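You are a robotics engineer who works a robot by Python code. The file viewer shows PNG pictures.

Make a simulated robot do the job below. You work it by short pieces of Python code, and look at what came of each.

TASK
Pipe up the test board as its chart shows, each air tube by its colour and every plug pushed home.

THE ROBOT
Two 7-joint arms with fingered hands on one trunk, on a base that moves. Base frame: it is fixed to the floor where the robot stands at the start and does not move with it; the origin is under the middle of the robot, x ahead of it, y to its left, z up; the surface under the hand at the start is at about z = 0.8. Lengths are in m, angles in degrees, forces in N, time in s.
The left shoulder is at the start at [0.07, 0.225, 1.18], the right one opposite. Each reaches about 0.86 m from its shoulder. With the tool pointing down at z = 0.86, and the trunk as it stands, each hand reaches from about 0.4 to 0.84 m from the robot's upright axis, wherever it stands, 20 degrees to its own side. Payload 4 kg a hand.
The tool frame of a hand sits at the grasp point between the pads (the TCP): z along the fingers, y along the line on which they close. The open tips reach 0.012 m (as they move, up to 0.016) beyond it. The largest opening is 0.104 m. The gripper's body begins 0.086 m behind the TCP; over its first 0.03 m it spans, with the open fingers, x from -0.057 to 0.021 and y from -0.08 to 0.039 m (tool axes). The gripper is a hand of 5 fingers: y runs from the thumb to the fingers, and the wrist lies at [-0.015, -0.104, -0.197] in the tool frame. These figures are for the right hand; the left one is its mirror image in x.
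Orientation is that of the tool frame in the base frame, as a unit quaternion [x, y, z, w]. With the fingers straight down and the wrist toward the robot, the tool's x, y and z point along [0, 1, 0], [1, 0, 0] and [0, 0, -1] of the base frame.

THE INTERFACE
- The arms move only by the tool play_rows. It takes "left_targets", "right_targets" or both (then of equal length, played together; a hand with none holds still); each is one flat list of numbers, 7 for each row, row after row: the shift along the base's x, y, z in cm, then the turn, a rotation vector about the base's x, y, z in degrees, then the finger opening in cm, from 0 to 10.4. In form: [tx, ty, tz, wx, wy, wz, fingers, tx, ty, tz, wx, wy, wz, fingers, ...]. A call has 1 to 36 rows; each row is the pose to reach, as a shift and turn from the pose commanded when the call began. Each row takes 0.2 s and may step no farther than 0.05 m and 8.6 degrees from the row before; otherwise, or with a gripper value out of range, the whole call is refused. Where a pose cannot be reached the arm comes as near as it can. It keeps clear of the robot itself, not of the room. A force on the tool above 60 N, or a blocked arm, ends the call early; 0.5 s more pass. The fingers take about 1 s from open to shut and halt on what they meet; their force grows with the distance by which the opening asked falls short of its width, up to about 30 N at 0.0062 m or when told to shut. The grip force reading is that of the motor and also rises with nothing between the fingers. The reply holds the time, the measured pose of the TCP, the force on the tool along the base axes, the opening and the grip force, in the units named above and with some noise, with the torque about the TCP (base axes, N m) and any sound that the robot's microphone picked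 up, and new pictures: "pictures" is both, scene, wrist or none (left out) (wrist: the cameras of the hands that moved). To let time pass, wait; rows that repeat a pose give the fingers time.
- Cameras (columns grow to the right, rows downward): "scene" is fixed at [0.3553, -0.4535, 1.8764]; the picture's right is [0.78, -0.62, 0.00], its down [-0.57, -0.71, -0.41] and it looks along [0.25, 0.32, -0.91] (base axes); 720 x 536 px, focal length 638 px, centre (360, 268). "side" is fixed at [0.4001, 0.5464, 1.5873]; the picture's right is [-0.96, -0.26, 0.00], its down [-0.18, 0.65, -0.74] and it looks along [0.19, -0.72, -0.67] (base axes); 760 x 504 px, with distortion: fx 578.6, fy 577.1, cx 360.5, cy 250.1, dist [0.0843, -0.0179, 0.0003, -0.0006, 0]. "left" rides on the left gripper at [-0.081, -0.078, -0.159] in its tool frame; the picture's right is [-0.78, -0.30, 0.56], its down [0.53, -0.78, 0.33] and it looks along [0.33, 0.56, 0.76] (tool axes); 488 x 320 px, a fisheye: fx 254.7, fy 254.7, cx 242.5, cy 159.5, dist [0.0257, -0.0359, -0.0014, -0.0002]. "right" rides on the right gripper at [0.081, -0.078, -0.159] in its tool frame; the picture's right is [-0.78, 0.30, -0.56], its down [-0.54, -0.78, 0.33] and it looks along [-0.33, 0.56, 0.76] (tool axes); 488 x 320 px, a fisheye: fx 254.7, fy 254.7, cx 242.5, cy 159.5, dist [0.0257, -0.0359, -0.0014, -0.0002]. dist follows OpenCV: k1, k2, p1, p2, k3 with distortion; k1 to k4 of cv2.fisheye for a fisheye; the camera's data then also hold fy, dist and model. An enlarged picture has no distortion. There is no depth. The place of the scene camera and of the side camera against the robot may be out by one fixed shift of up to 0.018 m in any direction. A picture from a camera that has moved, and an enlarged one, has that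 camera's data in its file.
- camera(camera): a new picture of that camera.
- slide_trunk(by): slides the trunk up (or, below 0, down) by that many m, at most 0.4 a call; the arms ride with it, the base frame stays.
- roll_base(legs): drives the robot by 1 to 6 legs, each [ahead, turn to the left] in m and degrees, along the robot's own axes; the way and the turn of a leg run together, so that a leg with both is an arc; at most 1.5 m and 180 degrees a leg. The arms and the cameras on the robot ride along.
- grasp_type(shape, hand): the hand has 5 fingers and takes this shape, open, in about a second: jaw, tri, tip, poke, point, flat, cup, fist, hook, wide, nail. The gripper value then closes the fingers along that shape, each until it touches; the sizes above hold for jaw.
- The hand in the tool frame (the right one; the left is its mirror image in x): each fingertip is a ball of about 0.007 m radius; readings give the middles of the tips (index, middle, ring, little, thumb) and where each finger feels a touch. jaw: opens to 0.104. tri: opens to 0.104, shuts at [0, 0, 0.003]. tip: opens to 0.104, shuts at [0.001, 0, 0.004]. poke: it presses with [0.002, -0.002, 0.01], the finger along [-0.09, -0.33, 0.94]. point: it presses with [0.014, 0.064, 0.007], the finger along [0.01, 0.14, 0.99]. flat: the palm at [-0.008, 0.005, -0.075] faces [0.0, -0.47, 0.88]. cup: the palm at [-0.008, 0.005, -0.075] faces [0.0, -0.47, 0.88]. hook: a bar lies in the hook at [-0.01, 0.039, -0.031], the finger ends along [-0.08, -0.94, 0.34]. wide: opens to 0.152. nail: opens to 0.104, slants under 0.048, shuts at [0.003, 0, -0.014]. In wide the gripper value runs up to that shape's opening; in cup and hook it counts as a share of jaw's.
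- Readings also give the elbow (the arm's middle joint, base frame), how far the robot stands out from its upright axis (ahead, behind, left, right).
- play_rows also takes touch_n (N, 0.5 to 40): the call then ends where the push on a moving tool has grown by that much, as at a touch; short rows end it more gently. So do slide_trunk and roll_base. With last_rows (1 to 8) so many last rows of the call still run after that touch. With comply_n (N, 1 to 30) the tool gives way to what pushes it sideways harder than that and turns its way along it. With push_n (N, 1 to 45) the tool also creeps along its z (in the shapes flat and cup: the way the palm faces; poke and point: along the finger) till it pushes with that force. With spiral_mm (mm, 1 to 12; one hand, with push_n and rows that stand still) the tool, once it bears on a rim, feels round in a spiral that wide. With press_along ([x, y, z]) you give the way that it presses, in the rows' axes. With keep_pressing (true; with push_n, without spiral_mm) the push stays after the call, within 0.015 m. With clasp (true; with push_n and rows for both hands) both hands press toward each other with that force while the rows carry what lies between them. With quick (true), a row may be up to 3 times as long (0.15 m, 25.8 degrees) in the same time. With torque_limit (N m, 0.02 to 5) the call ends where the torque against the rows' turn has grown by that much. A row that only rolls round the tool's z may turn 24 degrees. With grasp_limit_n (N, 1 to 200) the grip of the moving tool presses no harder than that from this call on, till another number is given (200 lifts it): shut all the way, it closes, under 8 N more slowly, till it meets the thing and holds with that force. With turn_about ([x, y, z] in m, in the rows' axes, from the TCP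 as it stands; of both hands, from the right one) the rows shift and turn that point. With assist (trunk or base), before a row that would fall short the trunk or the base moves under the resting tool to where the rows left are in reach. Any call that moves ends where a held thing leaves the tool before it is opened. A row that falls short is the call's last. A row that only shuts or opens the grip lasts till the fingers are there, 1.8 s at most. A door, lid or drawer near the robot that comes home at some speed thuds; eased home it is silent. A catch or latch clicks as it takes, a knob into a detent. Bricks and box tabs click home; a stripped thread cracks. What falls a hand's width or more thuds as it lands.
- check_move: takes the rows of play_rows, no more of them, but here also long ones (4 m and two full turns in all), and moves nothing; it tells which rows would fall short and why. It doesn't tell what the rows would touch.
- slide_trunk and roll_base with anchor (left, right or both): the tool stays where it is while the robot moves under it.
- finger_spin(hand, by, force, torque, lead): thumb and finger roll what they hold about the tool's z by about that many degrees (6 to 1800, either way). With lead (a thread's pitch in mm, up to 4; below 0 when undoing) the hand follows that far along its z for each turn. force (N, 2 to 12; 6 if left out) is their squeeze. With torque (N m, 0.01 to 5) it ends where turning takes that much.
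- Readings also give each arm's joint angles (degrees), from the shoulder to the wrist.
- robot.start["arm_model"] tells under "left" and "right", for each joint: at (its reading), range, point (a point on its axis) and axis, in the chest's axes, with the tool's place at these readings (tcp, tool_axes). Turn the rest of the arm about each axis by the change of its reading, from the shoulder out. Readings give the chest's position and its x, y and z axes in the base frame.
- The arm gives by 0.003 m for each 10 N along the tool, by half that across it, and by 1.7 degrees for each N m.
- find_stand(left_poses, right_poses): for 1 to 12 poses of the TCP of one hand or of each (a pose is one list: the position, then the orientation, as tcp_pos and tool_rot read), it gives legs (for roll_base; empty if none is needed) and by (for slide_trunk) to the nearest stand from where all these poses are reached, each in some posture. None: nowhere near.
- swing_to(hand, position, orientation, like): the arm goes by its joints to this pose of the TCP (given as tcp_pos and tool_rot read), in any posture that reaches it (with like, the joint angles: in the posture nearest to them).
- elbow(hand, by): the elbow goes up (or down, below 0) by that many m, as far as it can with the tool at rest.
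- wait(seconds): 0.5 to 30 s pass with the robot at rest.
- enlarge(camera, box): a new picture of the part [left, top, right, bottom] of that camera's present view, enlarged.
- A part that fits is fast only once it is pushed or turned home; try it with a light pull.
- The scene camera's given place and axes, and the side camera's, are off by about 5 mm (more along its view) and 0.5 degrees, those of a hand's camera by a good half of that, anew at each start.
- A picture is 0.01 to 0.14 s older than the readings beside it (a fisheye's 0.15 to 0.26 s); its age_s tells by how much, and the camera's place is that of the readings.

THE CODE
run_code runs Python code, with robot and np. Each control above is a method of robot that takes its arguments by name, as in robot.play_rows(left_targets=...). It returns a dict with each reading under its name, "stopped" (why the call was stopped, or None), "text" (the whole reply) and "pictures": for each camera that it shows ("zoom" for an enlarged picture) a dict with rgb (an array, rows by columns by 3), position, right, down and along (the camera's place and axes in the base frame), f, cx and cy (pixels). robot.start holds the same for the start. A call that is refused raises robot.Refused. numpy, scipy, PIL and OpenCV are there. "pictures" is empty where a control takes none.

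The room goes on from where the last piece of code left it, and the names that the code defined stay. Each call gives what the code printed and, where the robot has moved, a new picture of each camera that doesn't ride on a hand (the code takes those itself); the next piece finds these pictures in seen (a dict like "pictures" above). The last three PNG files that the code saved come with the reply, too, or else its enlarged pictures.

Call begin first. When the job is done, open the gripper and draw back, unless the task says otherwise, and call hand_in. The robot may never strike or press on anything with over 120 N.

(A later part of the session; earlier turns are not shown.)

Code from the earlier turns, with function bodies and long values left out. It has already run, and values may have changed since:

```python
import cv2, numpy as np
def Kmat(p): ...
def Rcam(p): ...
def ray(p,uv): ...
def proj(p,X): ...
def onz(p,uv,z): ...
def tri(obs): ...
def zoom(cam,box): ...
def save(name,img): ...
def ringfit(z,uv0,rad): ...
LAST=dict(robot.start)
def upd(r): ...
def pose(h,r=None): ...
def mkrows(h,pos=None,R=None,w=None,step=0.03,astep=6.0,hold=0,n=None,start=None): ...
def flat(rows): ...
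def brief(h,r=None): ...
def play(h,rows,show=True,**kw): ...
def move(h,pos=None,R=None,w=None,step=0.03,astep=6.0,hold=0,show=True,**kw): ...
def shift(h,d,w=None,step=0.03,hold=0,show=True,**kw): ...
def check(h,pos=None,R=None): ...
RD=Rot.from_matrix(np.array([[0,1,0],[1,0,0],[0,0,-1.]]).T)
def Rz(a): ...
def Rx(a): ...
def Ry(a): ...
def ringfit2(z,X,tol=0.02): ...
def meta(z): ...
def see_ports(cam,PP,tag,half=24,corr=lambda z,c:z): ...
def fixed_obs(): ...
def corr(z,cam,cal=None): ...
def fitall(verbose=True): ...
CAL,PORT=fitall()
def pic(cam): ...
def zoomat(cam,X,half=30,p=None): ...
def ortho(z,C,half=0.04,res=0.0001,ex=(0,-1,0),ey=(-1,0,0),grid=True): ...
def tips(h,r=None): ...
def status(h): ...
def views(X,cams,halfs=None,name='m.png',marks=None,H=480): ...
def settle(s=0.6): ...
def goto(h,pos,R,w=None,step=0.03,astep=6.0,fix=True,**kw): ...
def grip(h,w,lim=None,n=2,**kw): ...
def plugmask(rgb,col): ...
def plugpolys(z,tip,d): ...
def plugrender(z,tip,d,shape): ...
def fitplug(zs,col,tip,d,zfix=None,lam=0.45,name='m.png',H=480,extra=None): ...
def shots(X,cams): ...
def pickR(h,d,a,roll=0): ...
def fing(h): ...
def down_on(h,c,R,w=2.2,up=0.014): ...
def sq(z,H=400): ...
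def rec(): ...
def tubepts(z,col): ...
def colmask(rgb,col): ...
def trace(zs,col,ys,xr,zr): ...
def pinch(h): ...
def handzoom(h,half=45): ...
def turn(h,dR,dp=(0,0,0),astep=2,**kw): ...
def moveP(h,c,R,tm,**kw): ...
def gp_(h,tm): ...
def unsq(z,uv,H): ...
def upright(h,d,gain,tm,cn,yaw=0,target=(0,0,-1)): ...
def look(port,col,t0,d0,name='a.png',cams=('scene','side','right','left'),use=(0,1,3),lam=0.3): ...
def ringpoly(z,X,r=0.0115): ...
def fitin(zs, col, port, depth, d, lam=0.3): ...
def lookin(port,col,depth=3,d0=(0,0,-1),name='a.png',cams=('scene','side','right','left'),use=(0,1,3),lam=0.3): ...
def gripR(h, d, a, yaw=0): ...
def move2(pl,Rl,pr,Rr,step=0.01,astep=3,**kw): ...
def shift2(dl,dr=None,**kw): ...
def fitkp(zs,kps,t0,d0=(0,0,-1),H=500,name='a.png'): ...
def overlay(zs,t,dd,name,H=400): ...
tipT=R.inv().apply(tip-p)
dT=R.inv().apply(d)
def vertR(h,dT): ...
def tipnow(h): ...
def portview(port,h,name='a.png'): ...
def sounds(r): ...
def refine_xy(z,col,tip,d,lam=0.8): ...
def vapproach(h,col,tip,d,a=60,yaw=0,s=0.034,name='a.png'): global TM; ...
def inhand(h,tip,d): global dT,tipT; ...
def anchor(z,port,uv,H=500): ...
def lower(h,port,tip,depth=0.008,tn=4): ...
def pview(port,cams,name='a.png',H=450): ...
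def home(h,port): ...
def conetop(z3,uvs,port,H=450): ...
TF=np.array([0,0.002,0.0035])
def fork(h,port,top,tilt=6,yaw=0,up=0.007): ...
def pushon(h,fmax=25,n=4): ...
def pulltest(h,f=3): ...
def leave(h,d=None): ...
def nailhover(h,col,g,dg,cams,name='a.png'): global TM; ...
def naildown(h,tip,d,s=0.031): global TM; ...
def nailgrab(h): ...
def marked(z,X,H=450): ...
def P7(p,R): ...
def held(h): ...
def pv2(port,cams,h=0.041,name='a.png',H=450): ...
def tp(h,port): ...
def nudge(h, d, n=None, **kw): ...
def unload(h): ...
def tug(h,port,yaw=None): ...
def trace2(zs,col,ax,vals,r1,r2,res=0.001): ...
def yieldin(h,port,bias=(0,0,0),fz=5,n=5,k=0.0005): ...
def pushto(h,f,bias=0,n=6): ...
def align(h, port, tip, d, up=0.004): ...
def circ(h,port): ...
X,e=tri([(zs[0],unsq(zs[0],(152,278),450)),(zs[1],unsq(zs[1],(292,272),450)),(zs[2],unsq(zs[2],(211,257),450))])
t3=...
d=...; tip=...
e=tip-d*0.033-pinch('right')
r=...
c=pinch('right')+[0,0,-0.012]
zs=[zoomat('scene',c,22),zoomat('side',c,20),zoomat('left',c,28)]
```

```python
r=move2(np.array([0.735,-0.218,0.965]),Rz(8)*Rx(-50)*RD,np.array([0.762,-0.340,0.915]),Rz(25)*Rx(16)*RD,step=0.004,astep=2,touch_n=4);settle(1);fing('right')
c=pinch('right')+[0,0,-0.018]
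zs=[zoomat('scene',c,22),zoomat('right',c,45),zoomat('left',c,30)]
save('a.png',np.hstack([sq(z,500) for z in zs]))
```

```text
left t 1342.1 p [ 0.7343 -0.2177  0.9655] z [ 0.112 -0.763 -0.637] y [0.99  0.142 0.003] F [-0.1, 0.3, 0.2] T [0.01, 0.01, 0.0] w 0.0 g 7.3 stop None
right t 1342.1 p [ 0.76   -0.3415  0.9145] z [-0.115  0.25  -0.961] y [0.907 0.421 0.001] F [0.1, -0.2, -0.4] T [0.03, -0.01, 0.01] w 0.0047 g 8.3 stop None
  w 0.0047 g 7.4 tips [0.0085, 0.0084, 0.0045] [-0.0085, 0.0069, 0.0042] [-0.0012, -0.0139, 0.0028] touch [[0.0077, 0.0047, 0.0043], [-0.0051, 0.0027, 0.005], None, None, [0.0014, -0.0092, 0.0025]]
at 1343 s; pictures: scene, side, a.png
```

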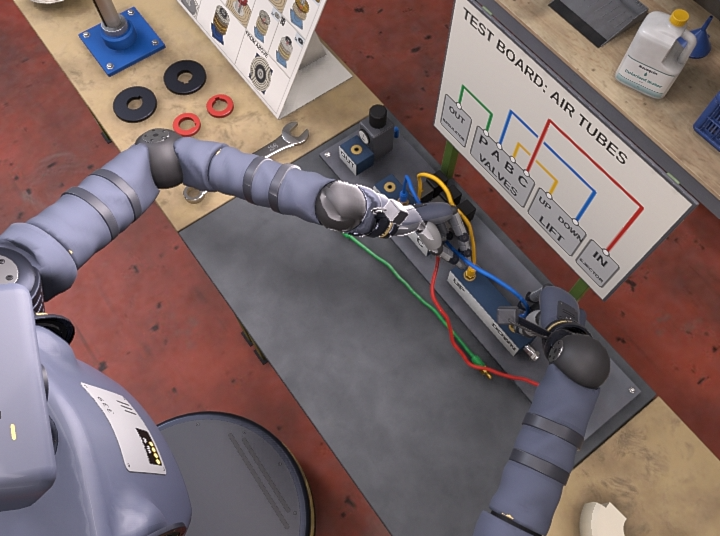

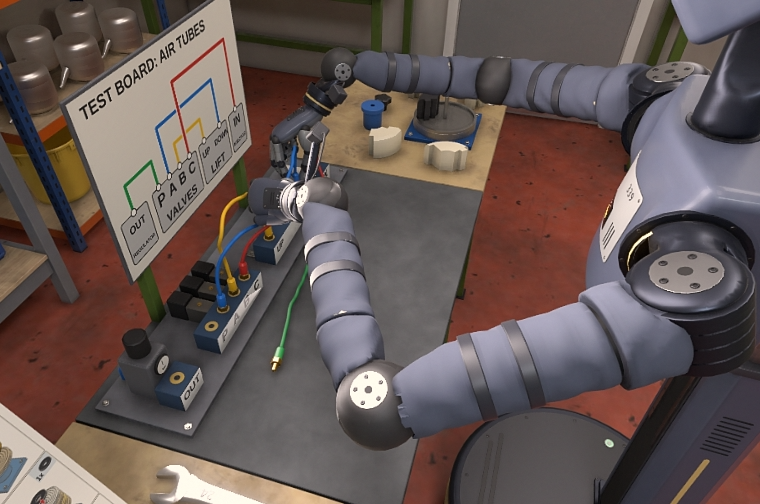

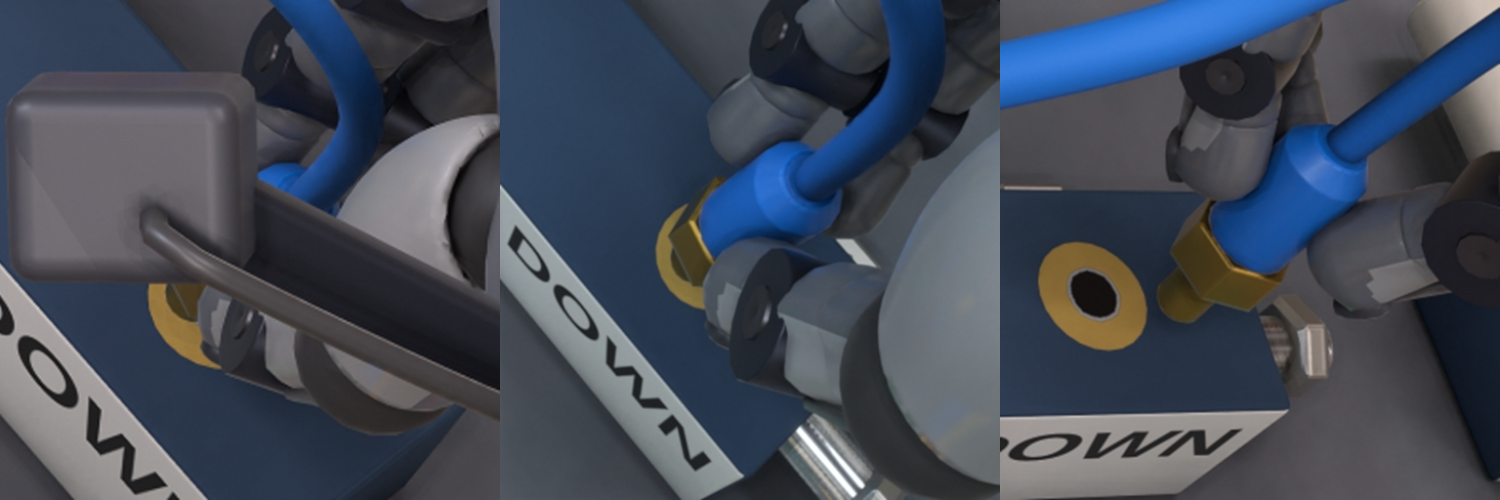

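```python
za=[zoomat('side',c,20),zs[1],anchor(zs[2],'DOWN',(94,295))]
tip,d=fitkp(za,[(2,0,(179,303)),(2,47,(347,145)),(1,47,(309,182)),(1,22,(240,228)),(1,0,(193,260))],c,name=None)
overlay(za+[zs[0]],tip,d,'a.png',H=400);print((tip-PORT['DOWN'])*1000)
```

```text
anchor mm [-1.8 -1.2]
tip [ 0.755  -0.3352  0.8799] dir [-0.061  0.097 -0.993] res [-0.2 -0.2  0.2  0.3  0.1 -0.3  0.2 -0.1 -0.2  0.3]
[-13.279    2.2474  26.5105]
at 1343 s; pictures: a.png
```

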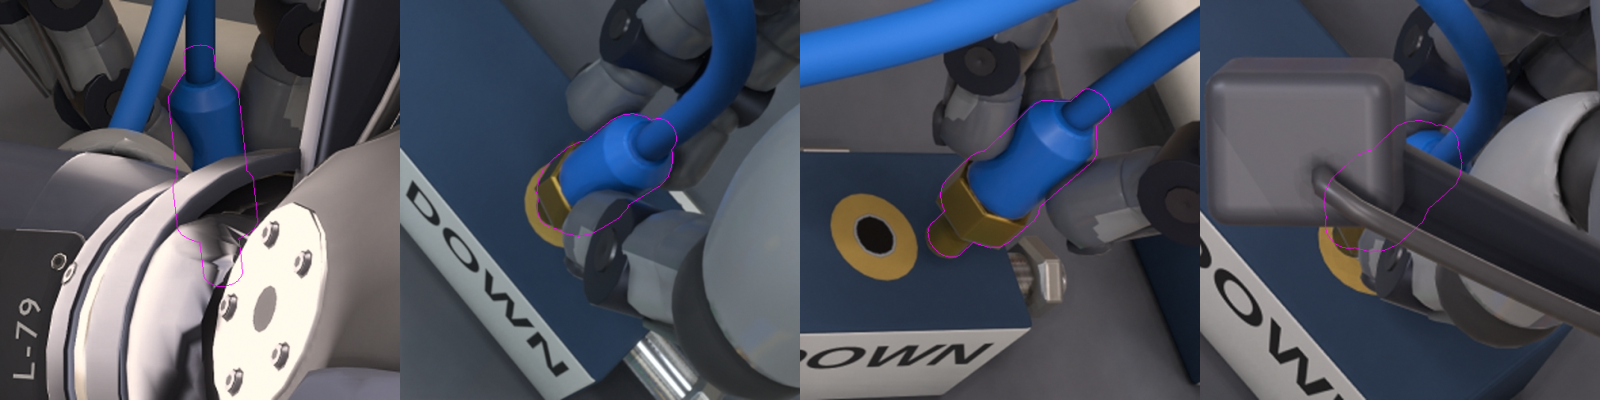

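```python
inhand('right',tip,d);RI=vertR('right',dT);print(RI.apply([0,0,1]))
goto('right',PORT['DOWN']+[0,0,0.02]-RI.apply(tipT),RI,step=0.003,astep=1.5,fix=False,touch_n=4)
goto('right',PORT['DOWN']+[0,0,0.006]-RI.apply(tipT),RI,step=0.003,touch_n=4);fing('right');print(((tipnow('right')-PORT['DOWN'])*1000).round(1))
c=PORT['DOWN']+[0,0,0.02]
zs=[zoomat('scene',c,22),zoomat('right',c,40),zoomat('left',c,26)]
save('a.png',np.hstack([sq(z,500) for z in zs]))
```

```text
in tool [-0.0014 -0.0034  0.0345] [-0.163 -0.013  0.987]
[-0.0567  0.1529 -0.9866]
right t 1345.3 p [ 0.7716 -0.3413  0.9084] z [-0.057  0.155 -0.986] y [0.907 0.42  0.013] F [0.5, -0.6, 0.1] T [-0.03, 0.01, -0.01] w 0.0047 g 8.6 stop None
right t 1348.7 p [ 0.7742 -0.3391  0.8938] z [-0.055  0.154 -0.987] y [0.908 0.419 0.014] F [-0.4, -0.7, -0.3] T [0.0, -0.01, 0.02] w 0.0047 g 8.5 stop None
  w 0.0047 g 8.5 tips [0.0085, 0.0084, 0.0045] [-0.0085, 0.0069, 0.0042] [-0.0012, -0.0139, 0.0028] touch [[0.0067, 0.0051, 0.0036], [-0.0055, 0.0023, 0.0046], None, None, [0.0008, -0.0095, 0.0026]]
[1.4 1.  6.1]
at 1349 s; pictures: scene, side, a.png
```

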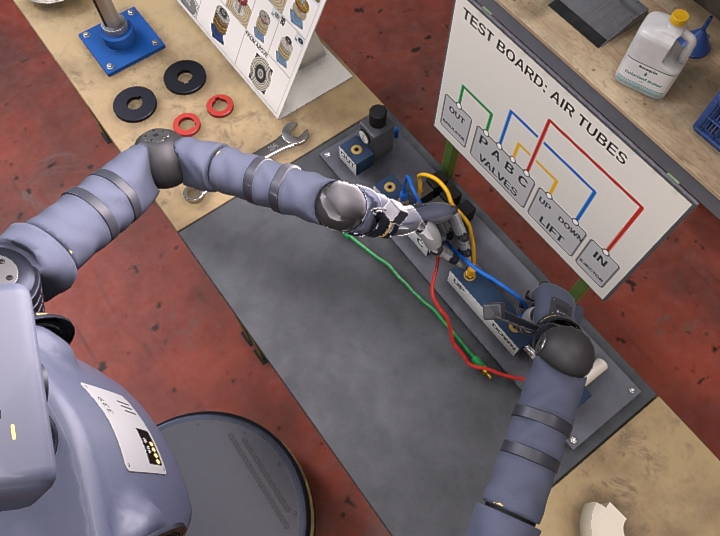

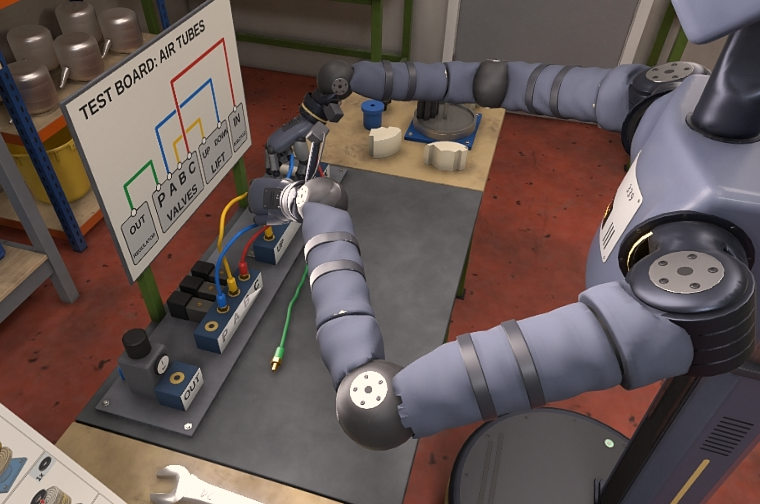

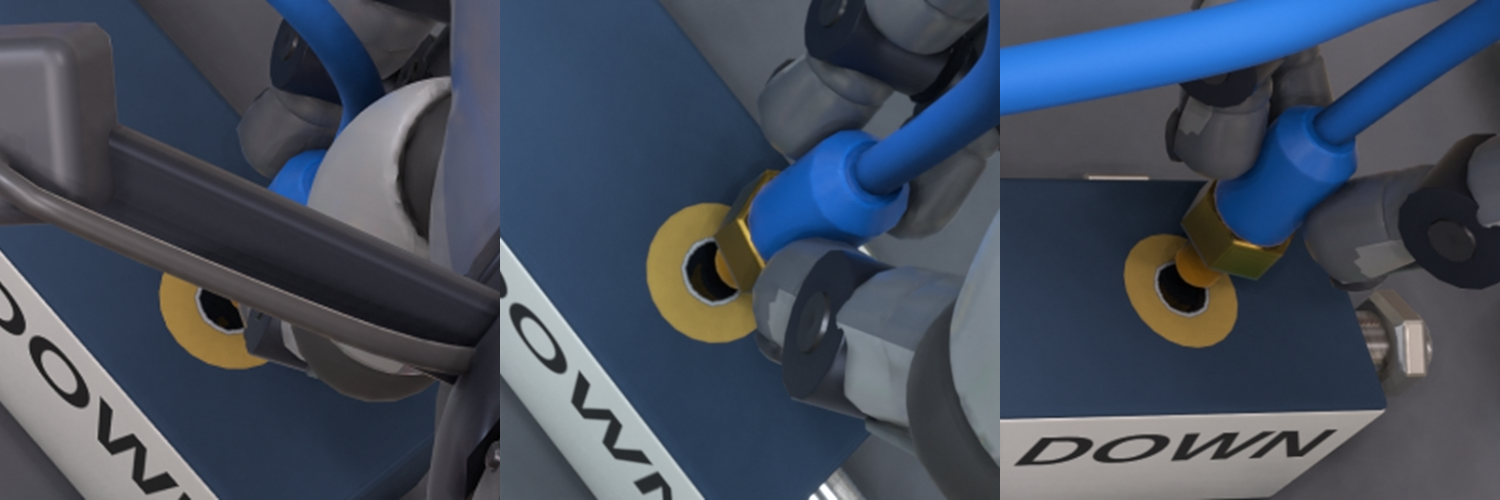

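```python
za=[zs[0],anchor(zs[1],'DOWN',(212,272)),anchor(zs[2],'DOWN',(182,290))]
tip,d=fitkp(za,[(2,0,(197,269)),(2,47,(330,127)),(1,47,(373,170)),(1,0,(239,261))],c,name='b.png')
print((tip-PORT['DOWN'])*1000);inhand('right',tip,d)
if np.linalg.norm((tip-PORT['DOWN'])[:2])<0.004 and d[2]<-0.99:
    r=lower('right','DOWN',tip,depth=0.008,tn=4)
z3=pv2('DOWN',['scene','right','left'])
```

```text
anchor mm [-0.2 -0.2]
  anchor mm [-1.8 -1.1]
tip [ 0.7705 -0.3389  0.8576] dir [-0.019  0.004 -1.   ] res [-0.1 -0.3  0.1  0.2  0.1 -0.2 -0.2  0.3]
[ 2.1555 -1.4236  4.2704]
in tool [-0.0042 -0.0038  0.0359] [-0.152 -0.03   0.988]
right t 1352.2 p [ 0.771  -0.3379  0.8875] z [-0.055  0.154 -0.987] y [0.908 0.419 0.014] F [-0.5, -0.1, 0.6] T [0.0, 0.01, -0.02] w 0.0046 g 11.7 stop stopped in row 15 (right hand): the force on the tool changed by as much as was asked; the commanded pose now lies on the row's line, as far along as the tool got
  w 0.0056 g 8.1 tips [0.0093, 0.0091, 0.0044] [-0.0095, 0.007, 0.0032] [-0.0003, -0.0137, 0.0034] touch [[0.0064, 0.0056, 0.0045], [-0.005, 0.0017, 0.0046], None, None, [0.001, -0.0085, 0.0026]]
tip-port [-1.  -0.3 -2. ] [0.06, -0.5, 0.82] []
at 1353 s; pictures: scene, side, b.png, a.png
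```

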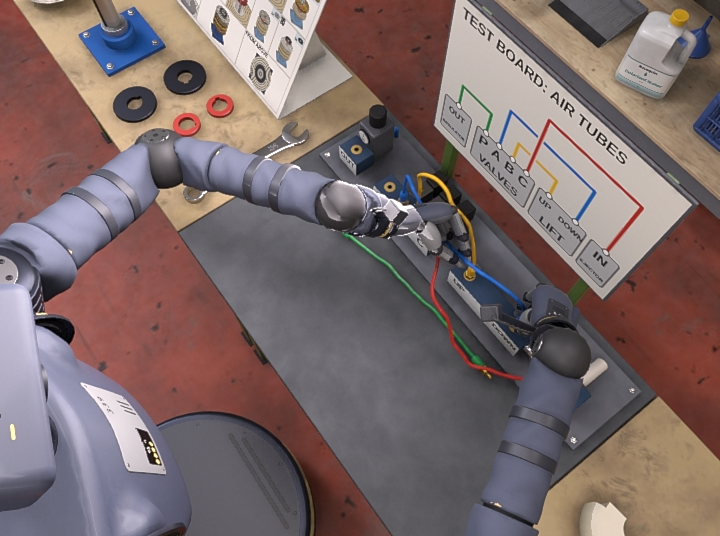

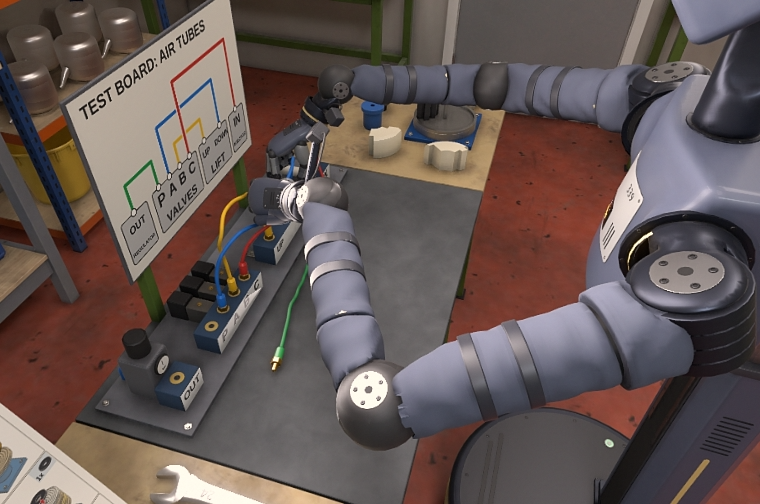

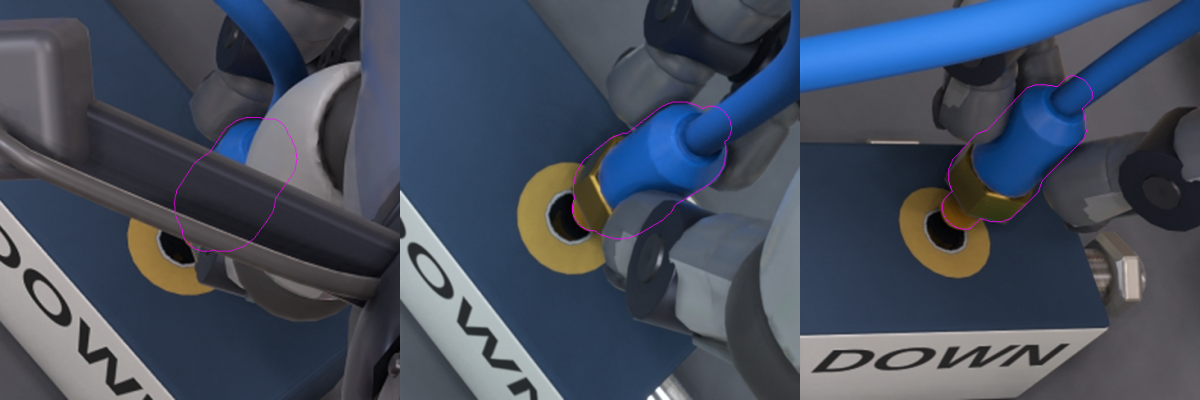

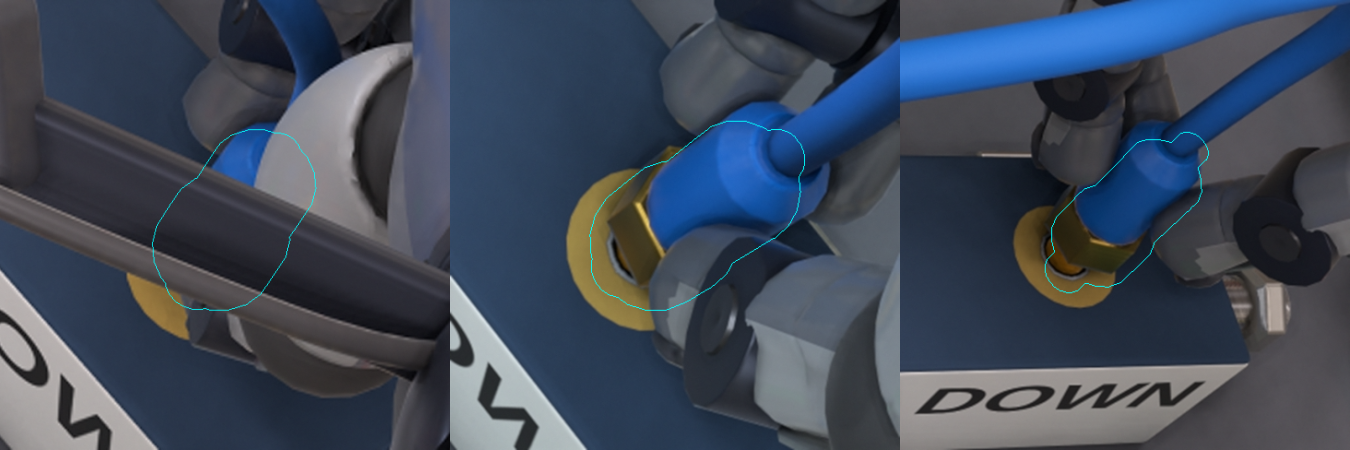

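```python
s=pushto('right',7.5);fing('right');print(((tipnow('right')-PORT['DOWN'])*1000).round(1),LAST['left_mean force'])
z3=pv2('DOWN',['scene','right','left'])
```

```text
[ 0.7722 -0.3376  0.8864] [-0.29, -1.28, 5.23] [] 
[ 0.7723 -0.3378  0.8863] [-0.35, -1.08, 5.87] [] 
[ 0.771  -0.3376  0.8842] [-0.28, -0.77, 4.4] [] 
[ 0.7723 -0.3352  0.8834] [-0.93, -1.07, 6.76] [] 
  w 0.0052 g 12.4 tips [0.0084, 0.0091, 0.0035] [-0.0083, 0.0072, 0.004] [0.0002, -0.0135, 0.0028] touch [[0.0069, 0.0053, 0.0047], [-0.005, 0.0031, 0.0058], None, None, [0.0015, -0.0094, 0.0037]]
[ 0.4  2.6 -6.1] [0.2, -0.18, 0.13]
at 1358 s; pictures: scene, side, a.png
```

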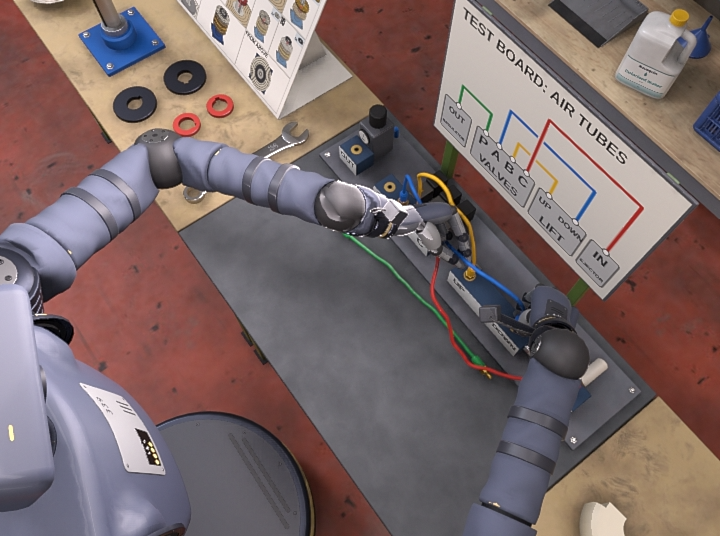

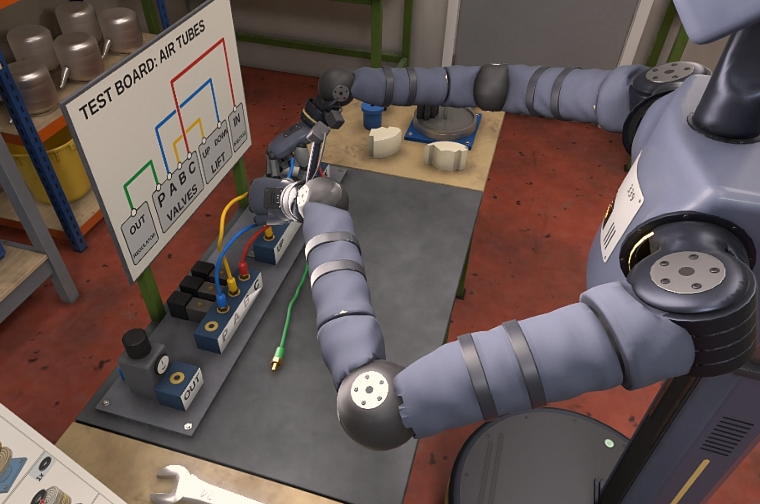

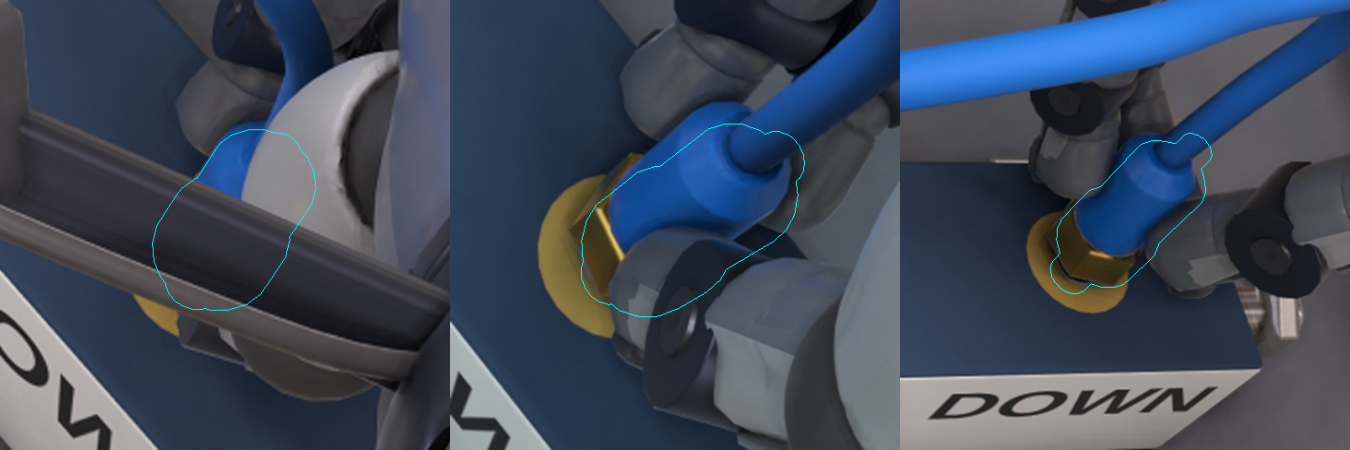

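```python
nudge('right',[0,-0.0005,0.003])
grip('right',1.6,200,n=3,show=False);settle()
R=Rz(25)*Rx(4)*RD
c=PORT['DOWN']+[0.0005,0.001,0.046]
goto('right',c-R.apply(TF),R,step=0.002,astep=1.5,fix=True,touch_n=4);tp('right','DOWN');print(LAST['right_mean force'])
z3=pv2('DOWN',['scene','right','left'])
```

```text
[ 0.7723 -0.3353  0.8837] [-0.46, -0.55, 3.32] [] 
right t 1366.7 p [ 0.7675 -0.3363  0.9023] z [-0.029  0.059 -0.998] y [ 0.903  0.429 -0.001] F [-0.3, -0.5, -0.8] T [0.0, 0.0, 0.01] w 0.0161 g 0.2 stop None
tips-port [[8.1, 15.7, 45.9], [17.2, -0.3, 44.5], [-15.9, -5.8, 45.6]]
[0.05, -0.05, 0.07]
at 1367 s; pictures: scene, side, a.png
```

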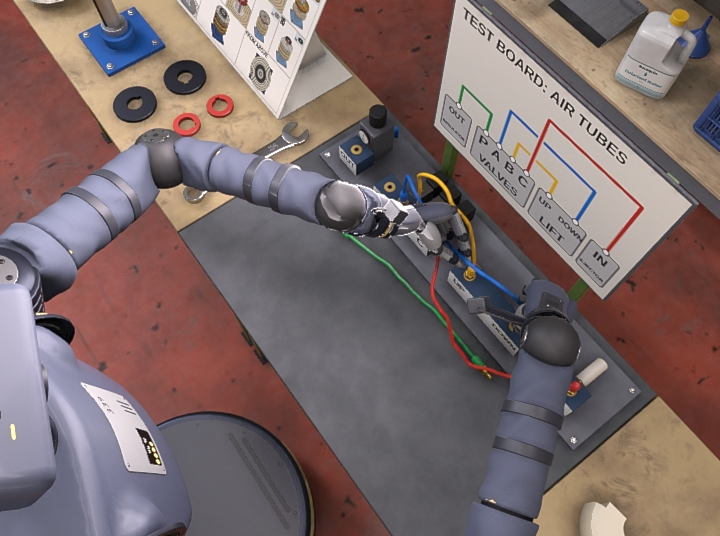

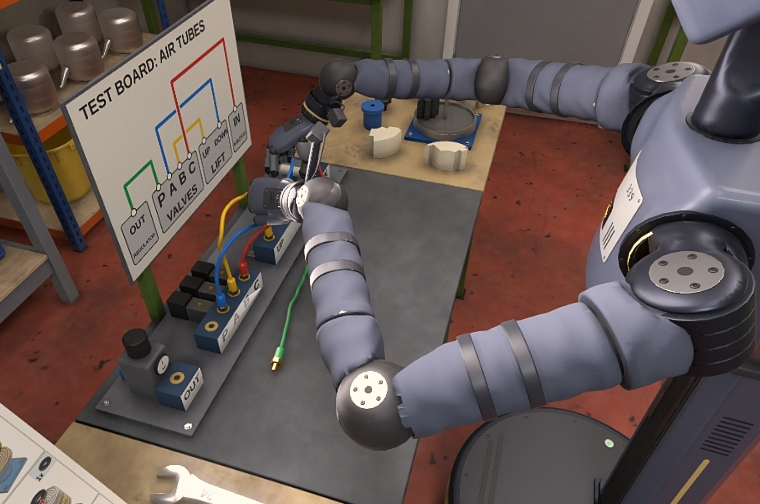

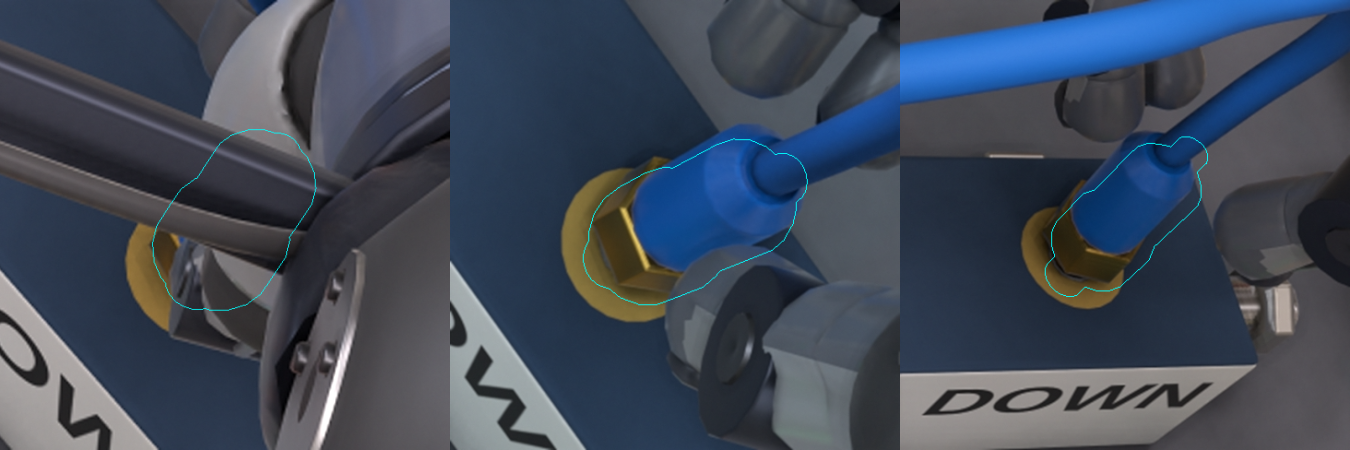

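```python
z3[2]=anchor(z3[2],'DOWN',(174,257),450)
v=conetop(z3,[(1,(322,170)),(2,(272,152))],'DOWN')
nudge('right',[0,0,0.002],n=2)
grip('right',0.4,25,n=3,show=False);settle();fing('right');o=circ('right','DOWN')
nudge('right',np.r_[np.clip(v[:2]*0.5-o,-0.003,0.003),0]);o=circ('right','DOWN')
s=pushto('right',9);fing('right');tp('right','DOWN');o=circ('right','DOWN')
z3=pv2('DOWN',['side','right','left'])
```

```text
anchor mm [-0.2 -1.7]
cone top mm [ 0.8  1.2 42.4] depth 4.6 lean [0.02  0.028 0.999] [0.6, 0.6]
[ 0.7671 -0.3371  0.9056] [0.12, -0.06, -0.11] [] 
  w 0.0029 g 0.1 tips [0.0088, 0.009, 0.0038] [-0.0096, 0.0052, 0.0024] [0.0007, -0.0076, 0.0034] touch [[0.0069, 0.0048, 0.0043], [-0.0047, 0.0034, 0.0059], None, None, [0.0007, -0.0085, 0.0037]]
fork centre mm [0.2 3.1] radius 10.4
[ 0.7661 -0.3364  0.9039] [-2.03, -1.48, -0.17] [] stopped in row 1 (right hand): the held thing left the tool; the commanded pose is now the measured one
fork centre mm [-1.1  2.6] radius 11.7
[ 0.7669 -0.3374  0.9023] [-1.52, -1.58, 4.15] [] 
[ 0.7669 -0.3384  0.9027] [-0.48, -1.96, 8.09] [] 
  w 0.0039 g 0.0 tips [0.0097, 0.0085, 0.003] [-0.0086, 0.0084, 0.0037] [-0.0005, -0.01, 0.0027] touch [None, [-0.0082, 0.0071, 0.0122], None, None, None]
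tips-port [[2.1, 11.6, 47.1], [9.8, -4.9, 45.2], [-10.3, -5.5, 46.5]]
fork centre mm [-0.4  0.4] radius 11.5
at 1375 s; pictures: scene, side, a.png
```

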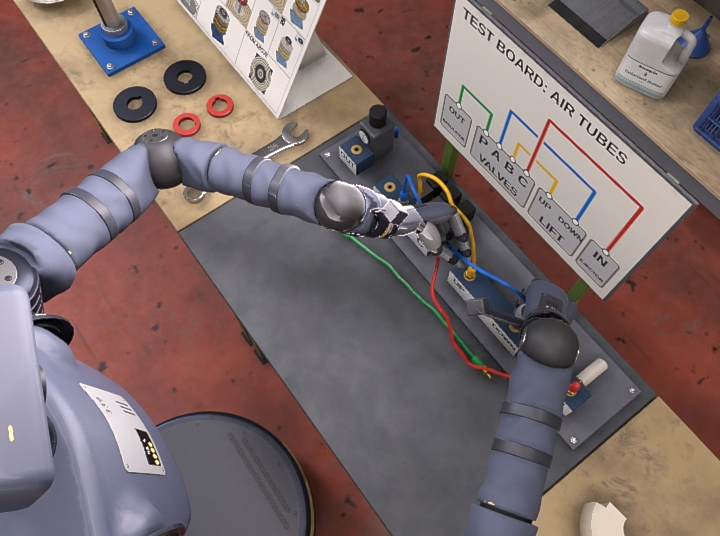

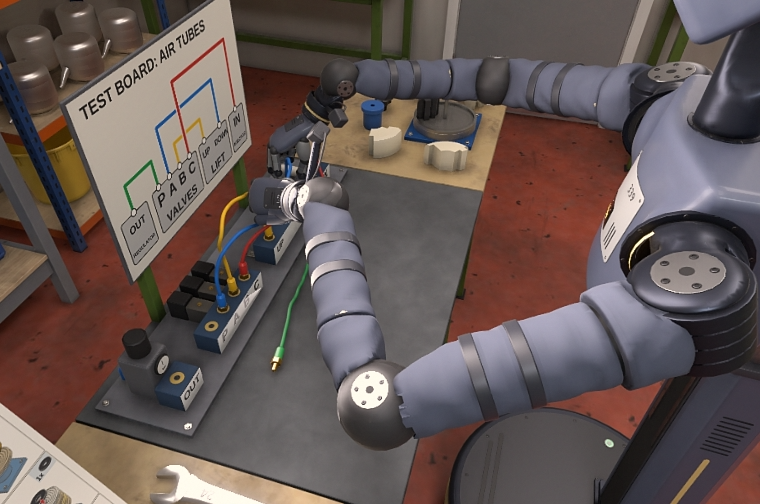

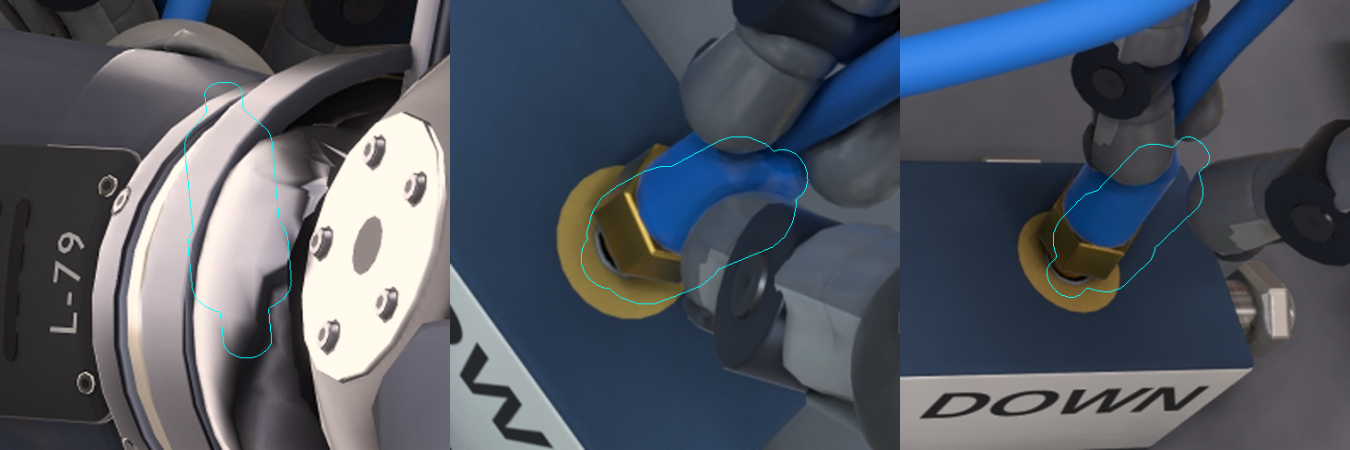

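```python
c=PORT['DOWN']+[0,0,0.055]
z4=[zoomat('side',c,18),zoomat('right',c,55),zoomat('left',c,32)]
save('b.png',np.hstack([marked(z,list(tips('right')[[0,1,4]])+[PORT['DOWN']+[0,0,0.041]],500) for z in z4]))
za=[None,anchor(z3[1],'DOWN',(172,243),450),anchor(z3[2],'DOWN',(169,262),450)]
X,e=tri([(za[1],unsq(za[1],(232,203),450)),(za[2],unsq(za[2],(200,217),450))]);print((X-PORT['DOWN'])*1000,e)
```

```text
anchor mm [ 0.  -1.2]
  anchor mm [-1.5 -0.9]
[ 1.9141  0.8119 16.3006] [0.4, 0.4]
at 1375 s; pictures: b.png
```

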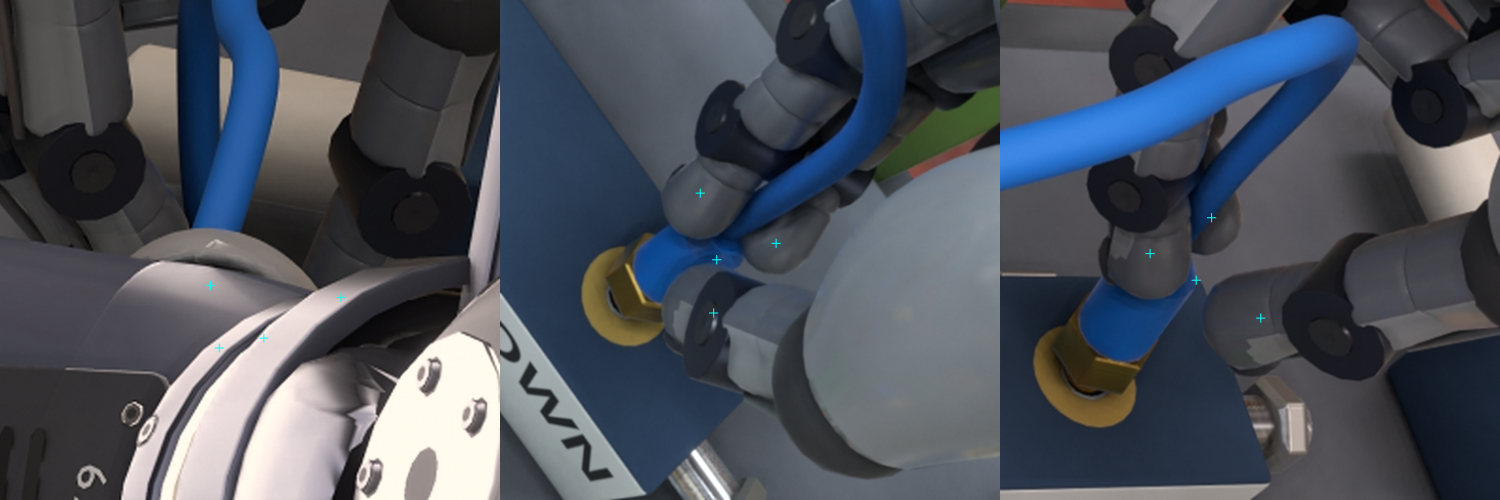

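```python
nudge('right',[-0.0025,-0.001,0],n=3);nudge('right',[-0.0025,-0.001,0],n=3);fing('right');tp('right','DOWN')
z3=pv2('DOWN',['scene','right','left'])
```

```text
[ 0.7653 -0.3384  0.9016] [0.64, -0.89, 6.06] [] 
[ 0.7634 -0.3384  0.9012] [0.63, -1.37, 7.57] [] 
  w 0.0033 g 0.0 tips [0.008, 0.0082, 0.0038] [-0.0089, 0.0084, 0.0043] [-0.0005, -0.01, 0.0027] touch [[0.005, 0.0099, 0.0116], [-0.0081, 0.0063, 0.0103], None, None, None]
tips-port [[-1.0, 10.0, 44.6], [6.4, -5.1, 43.0], [-13.8, -5.5, 45.0]]
at 1378 s; pictures: scene, side, a.png
```

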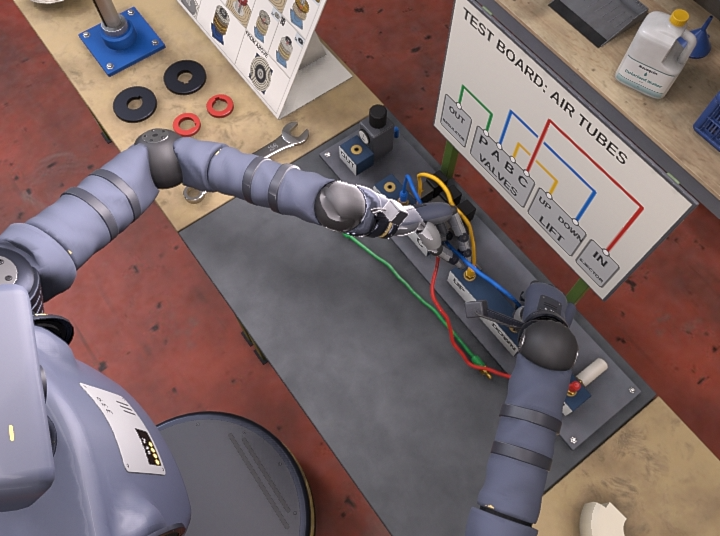

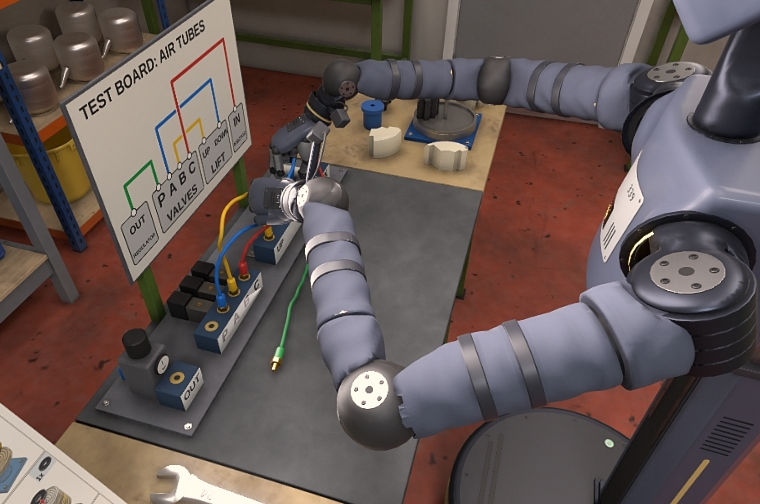

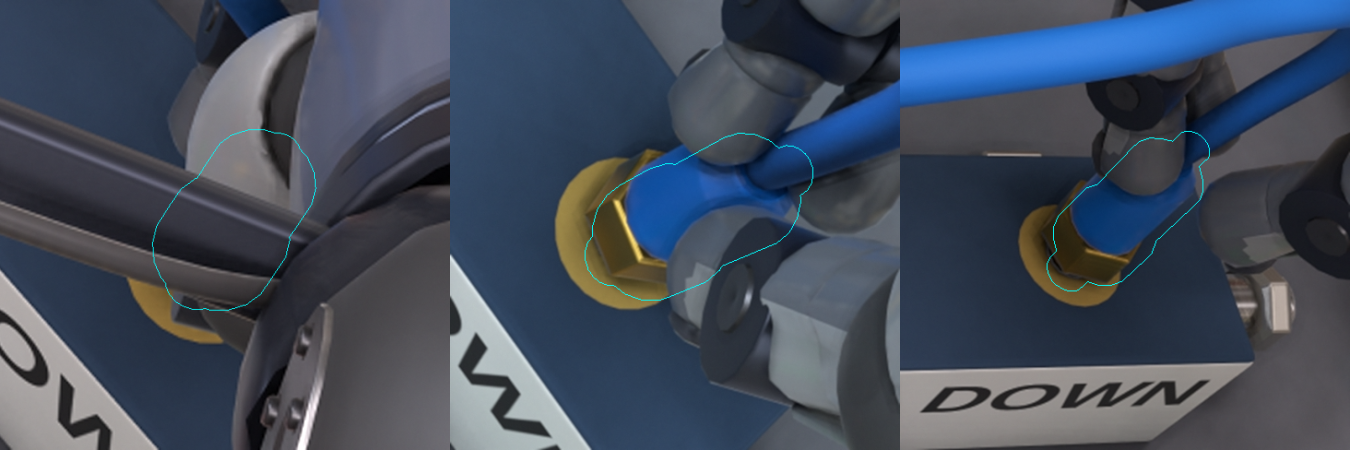

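```python
s=pushto('right',20);fing('right');tp('right','DOWN')
z3=pv2('DOWN',['scene','right','left'],h=0.034)
```

```text
[ 0.7625 -0.3395  0.9008] [0.55, -1.41, 9.59] [] 
[ 0.7616 -0.3392  0.8987] [1.07, -1.99, 14.29] [] 
[ 0.7637 -0.3381  0.8947] [0.78, -2.57, 15.45] ['heard: snap'] 
  w 0.005 g 0.1 tips [0.0084, 0.0089, 0.0038] [-0.0096, 0.0089, 0.0029] [-0.0005, -0.01, 0.0027] touch [[0.0052, 0.0112, 0.0124], [-0.009, 0.0072, 0.0108], None, None, None]
tips-port [[-0.2, 11.0, 38.2], [7.5, -5.3, 38.0], [-13.5, -5.2, 38.4]]
at 1383 s; pictures: scene, side, a.png
```

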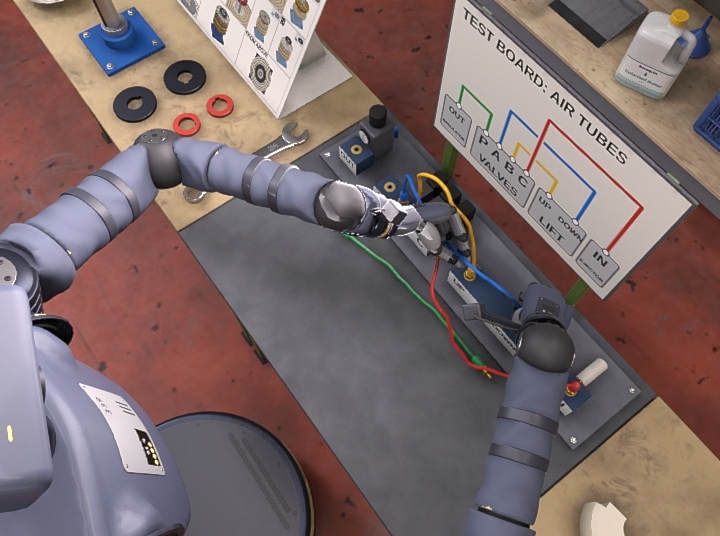

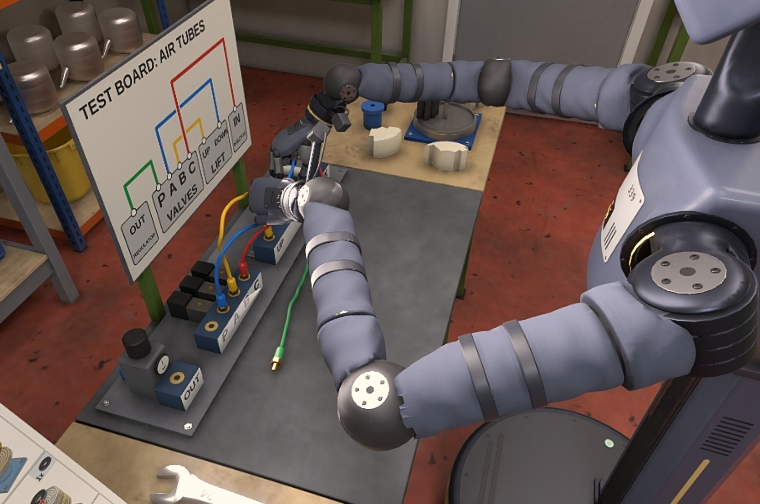

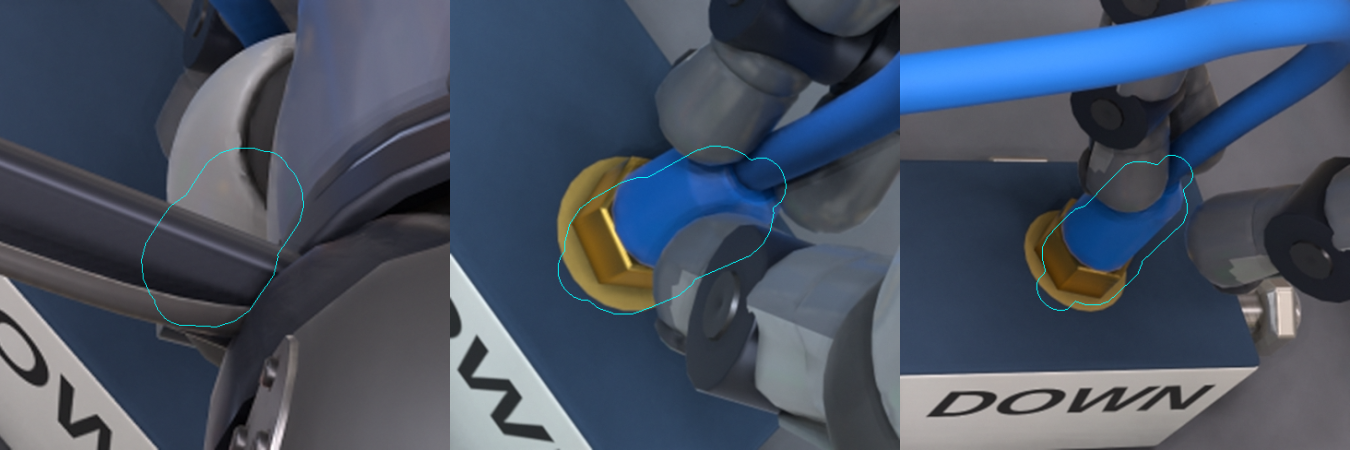

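```python
unload('right')
grip('right',2.4,200,n=3,show=False);settle();print(LAST['right_mean force'])
z0=zoomat('right',PORT['DOWN']+[0,0,0.04],55)
if np.linalg.norm(LAST['right_mean force'])<1.5:
    tug('right','DOWN')
    leave('right');settle()
z4=[z0,zoomat('right',PORT['DOWN']+[0,0,0.03],45),zoomat('left',PORT['DOWN']+[0,0,0.03],28)]
save('b.png',np.hstack([sq(z,450) for z in z4]))
```

```text
[ 0.7618 -0.3402  0.8964] [-0.19, -1.64, 5.47] [] 
[ 0.763  -0.3387  0.897 ] [1.18, 0.41, 2.76] [] 
[ 0.7627 -0.339   0.8978] [2.17, 0.03, -0.49] [] 
[0.08, -0.07, -0.1]
right t 1392.8 p [ 0.7687 -0.3373  0.8807] z [-0.031  0.06  -0.998] y [ 0.904  0.427 -0.002] F [-0.5, -0.2, -0.1] T [-0.02, -0.03, -0.03] w 0.0243 g 0.0 stop None
  w 0.0072 g 10.2 tips [0.0089, 0.0107, 0.0038] [-0.0076, 0.0076, 0.004] [-0.0003, -0.0118, 0.0031] touch [[0.0071, 0.0068, 0.0043], [-0.0036, 0.0053, 0.0084], None, None, [0.0026, -0.0069, 0.0031]]
[0.77, -1.8, -0.02]
[ 0.7686 -0.3387  0.8814] [0.97, -1.9, -2.4] [] 
[ 0.7684 -0.3382  0.8808] [0.33, -2.15, -5.32] [] 
[ 0.7682 -0.3379  0.8807] [0.26, -1.05, -2.43] []
at 1403 s; pictures: scene, side, b.png
```

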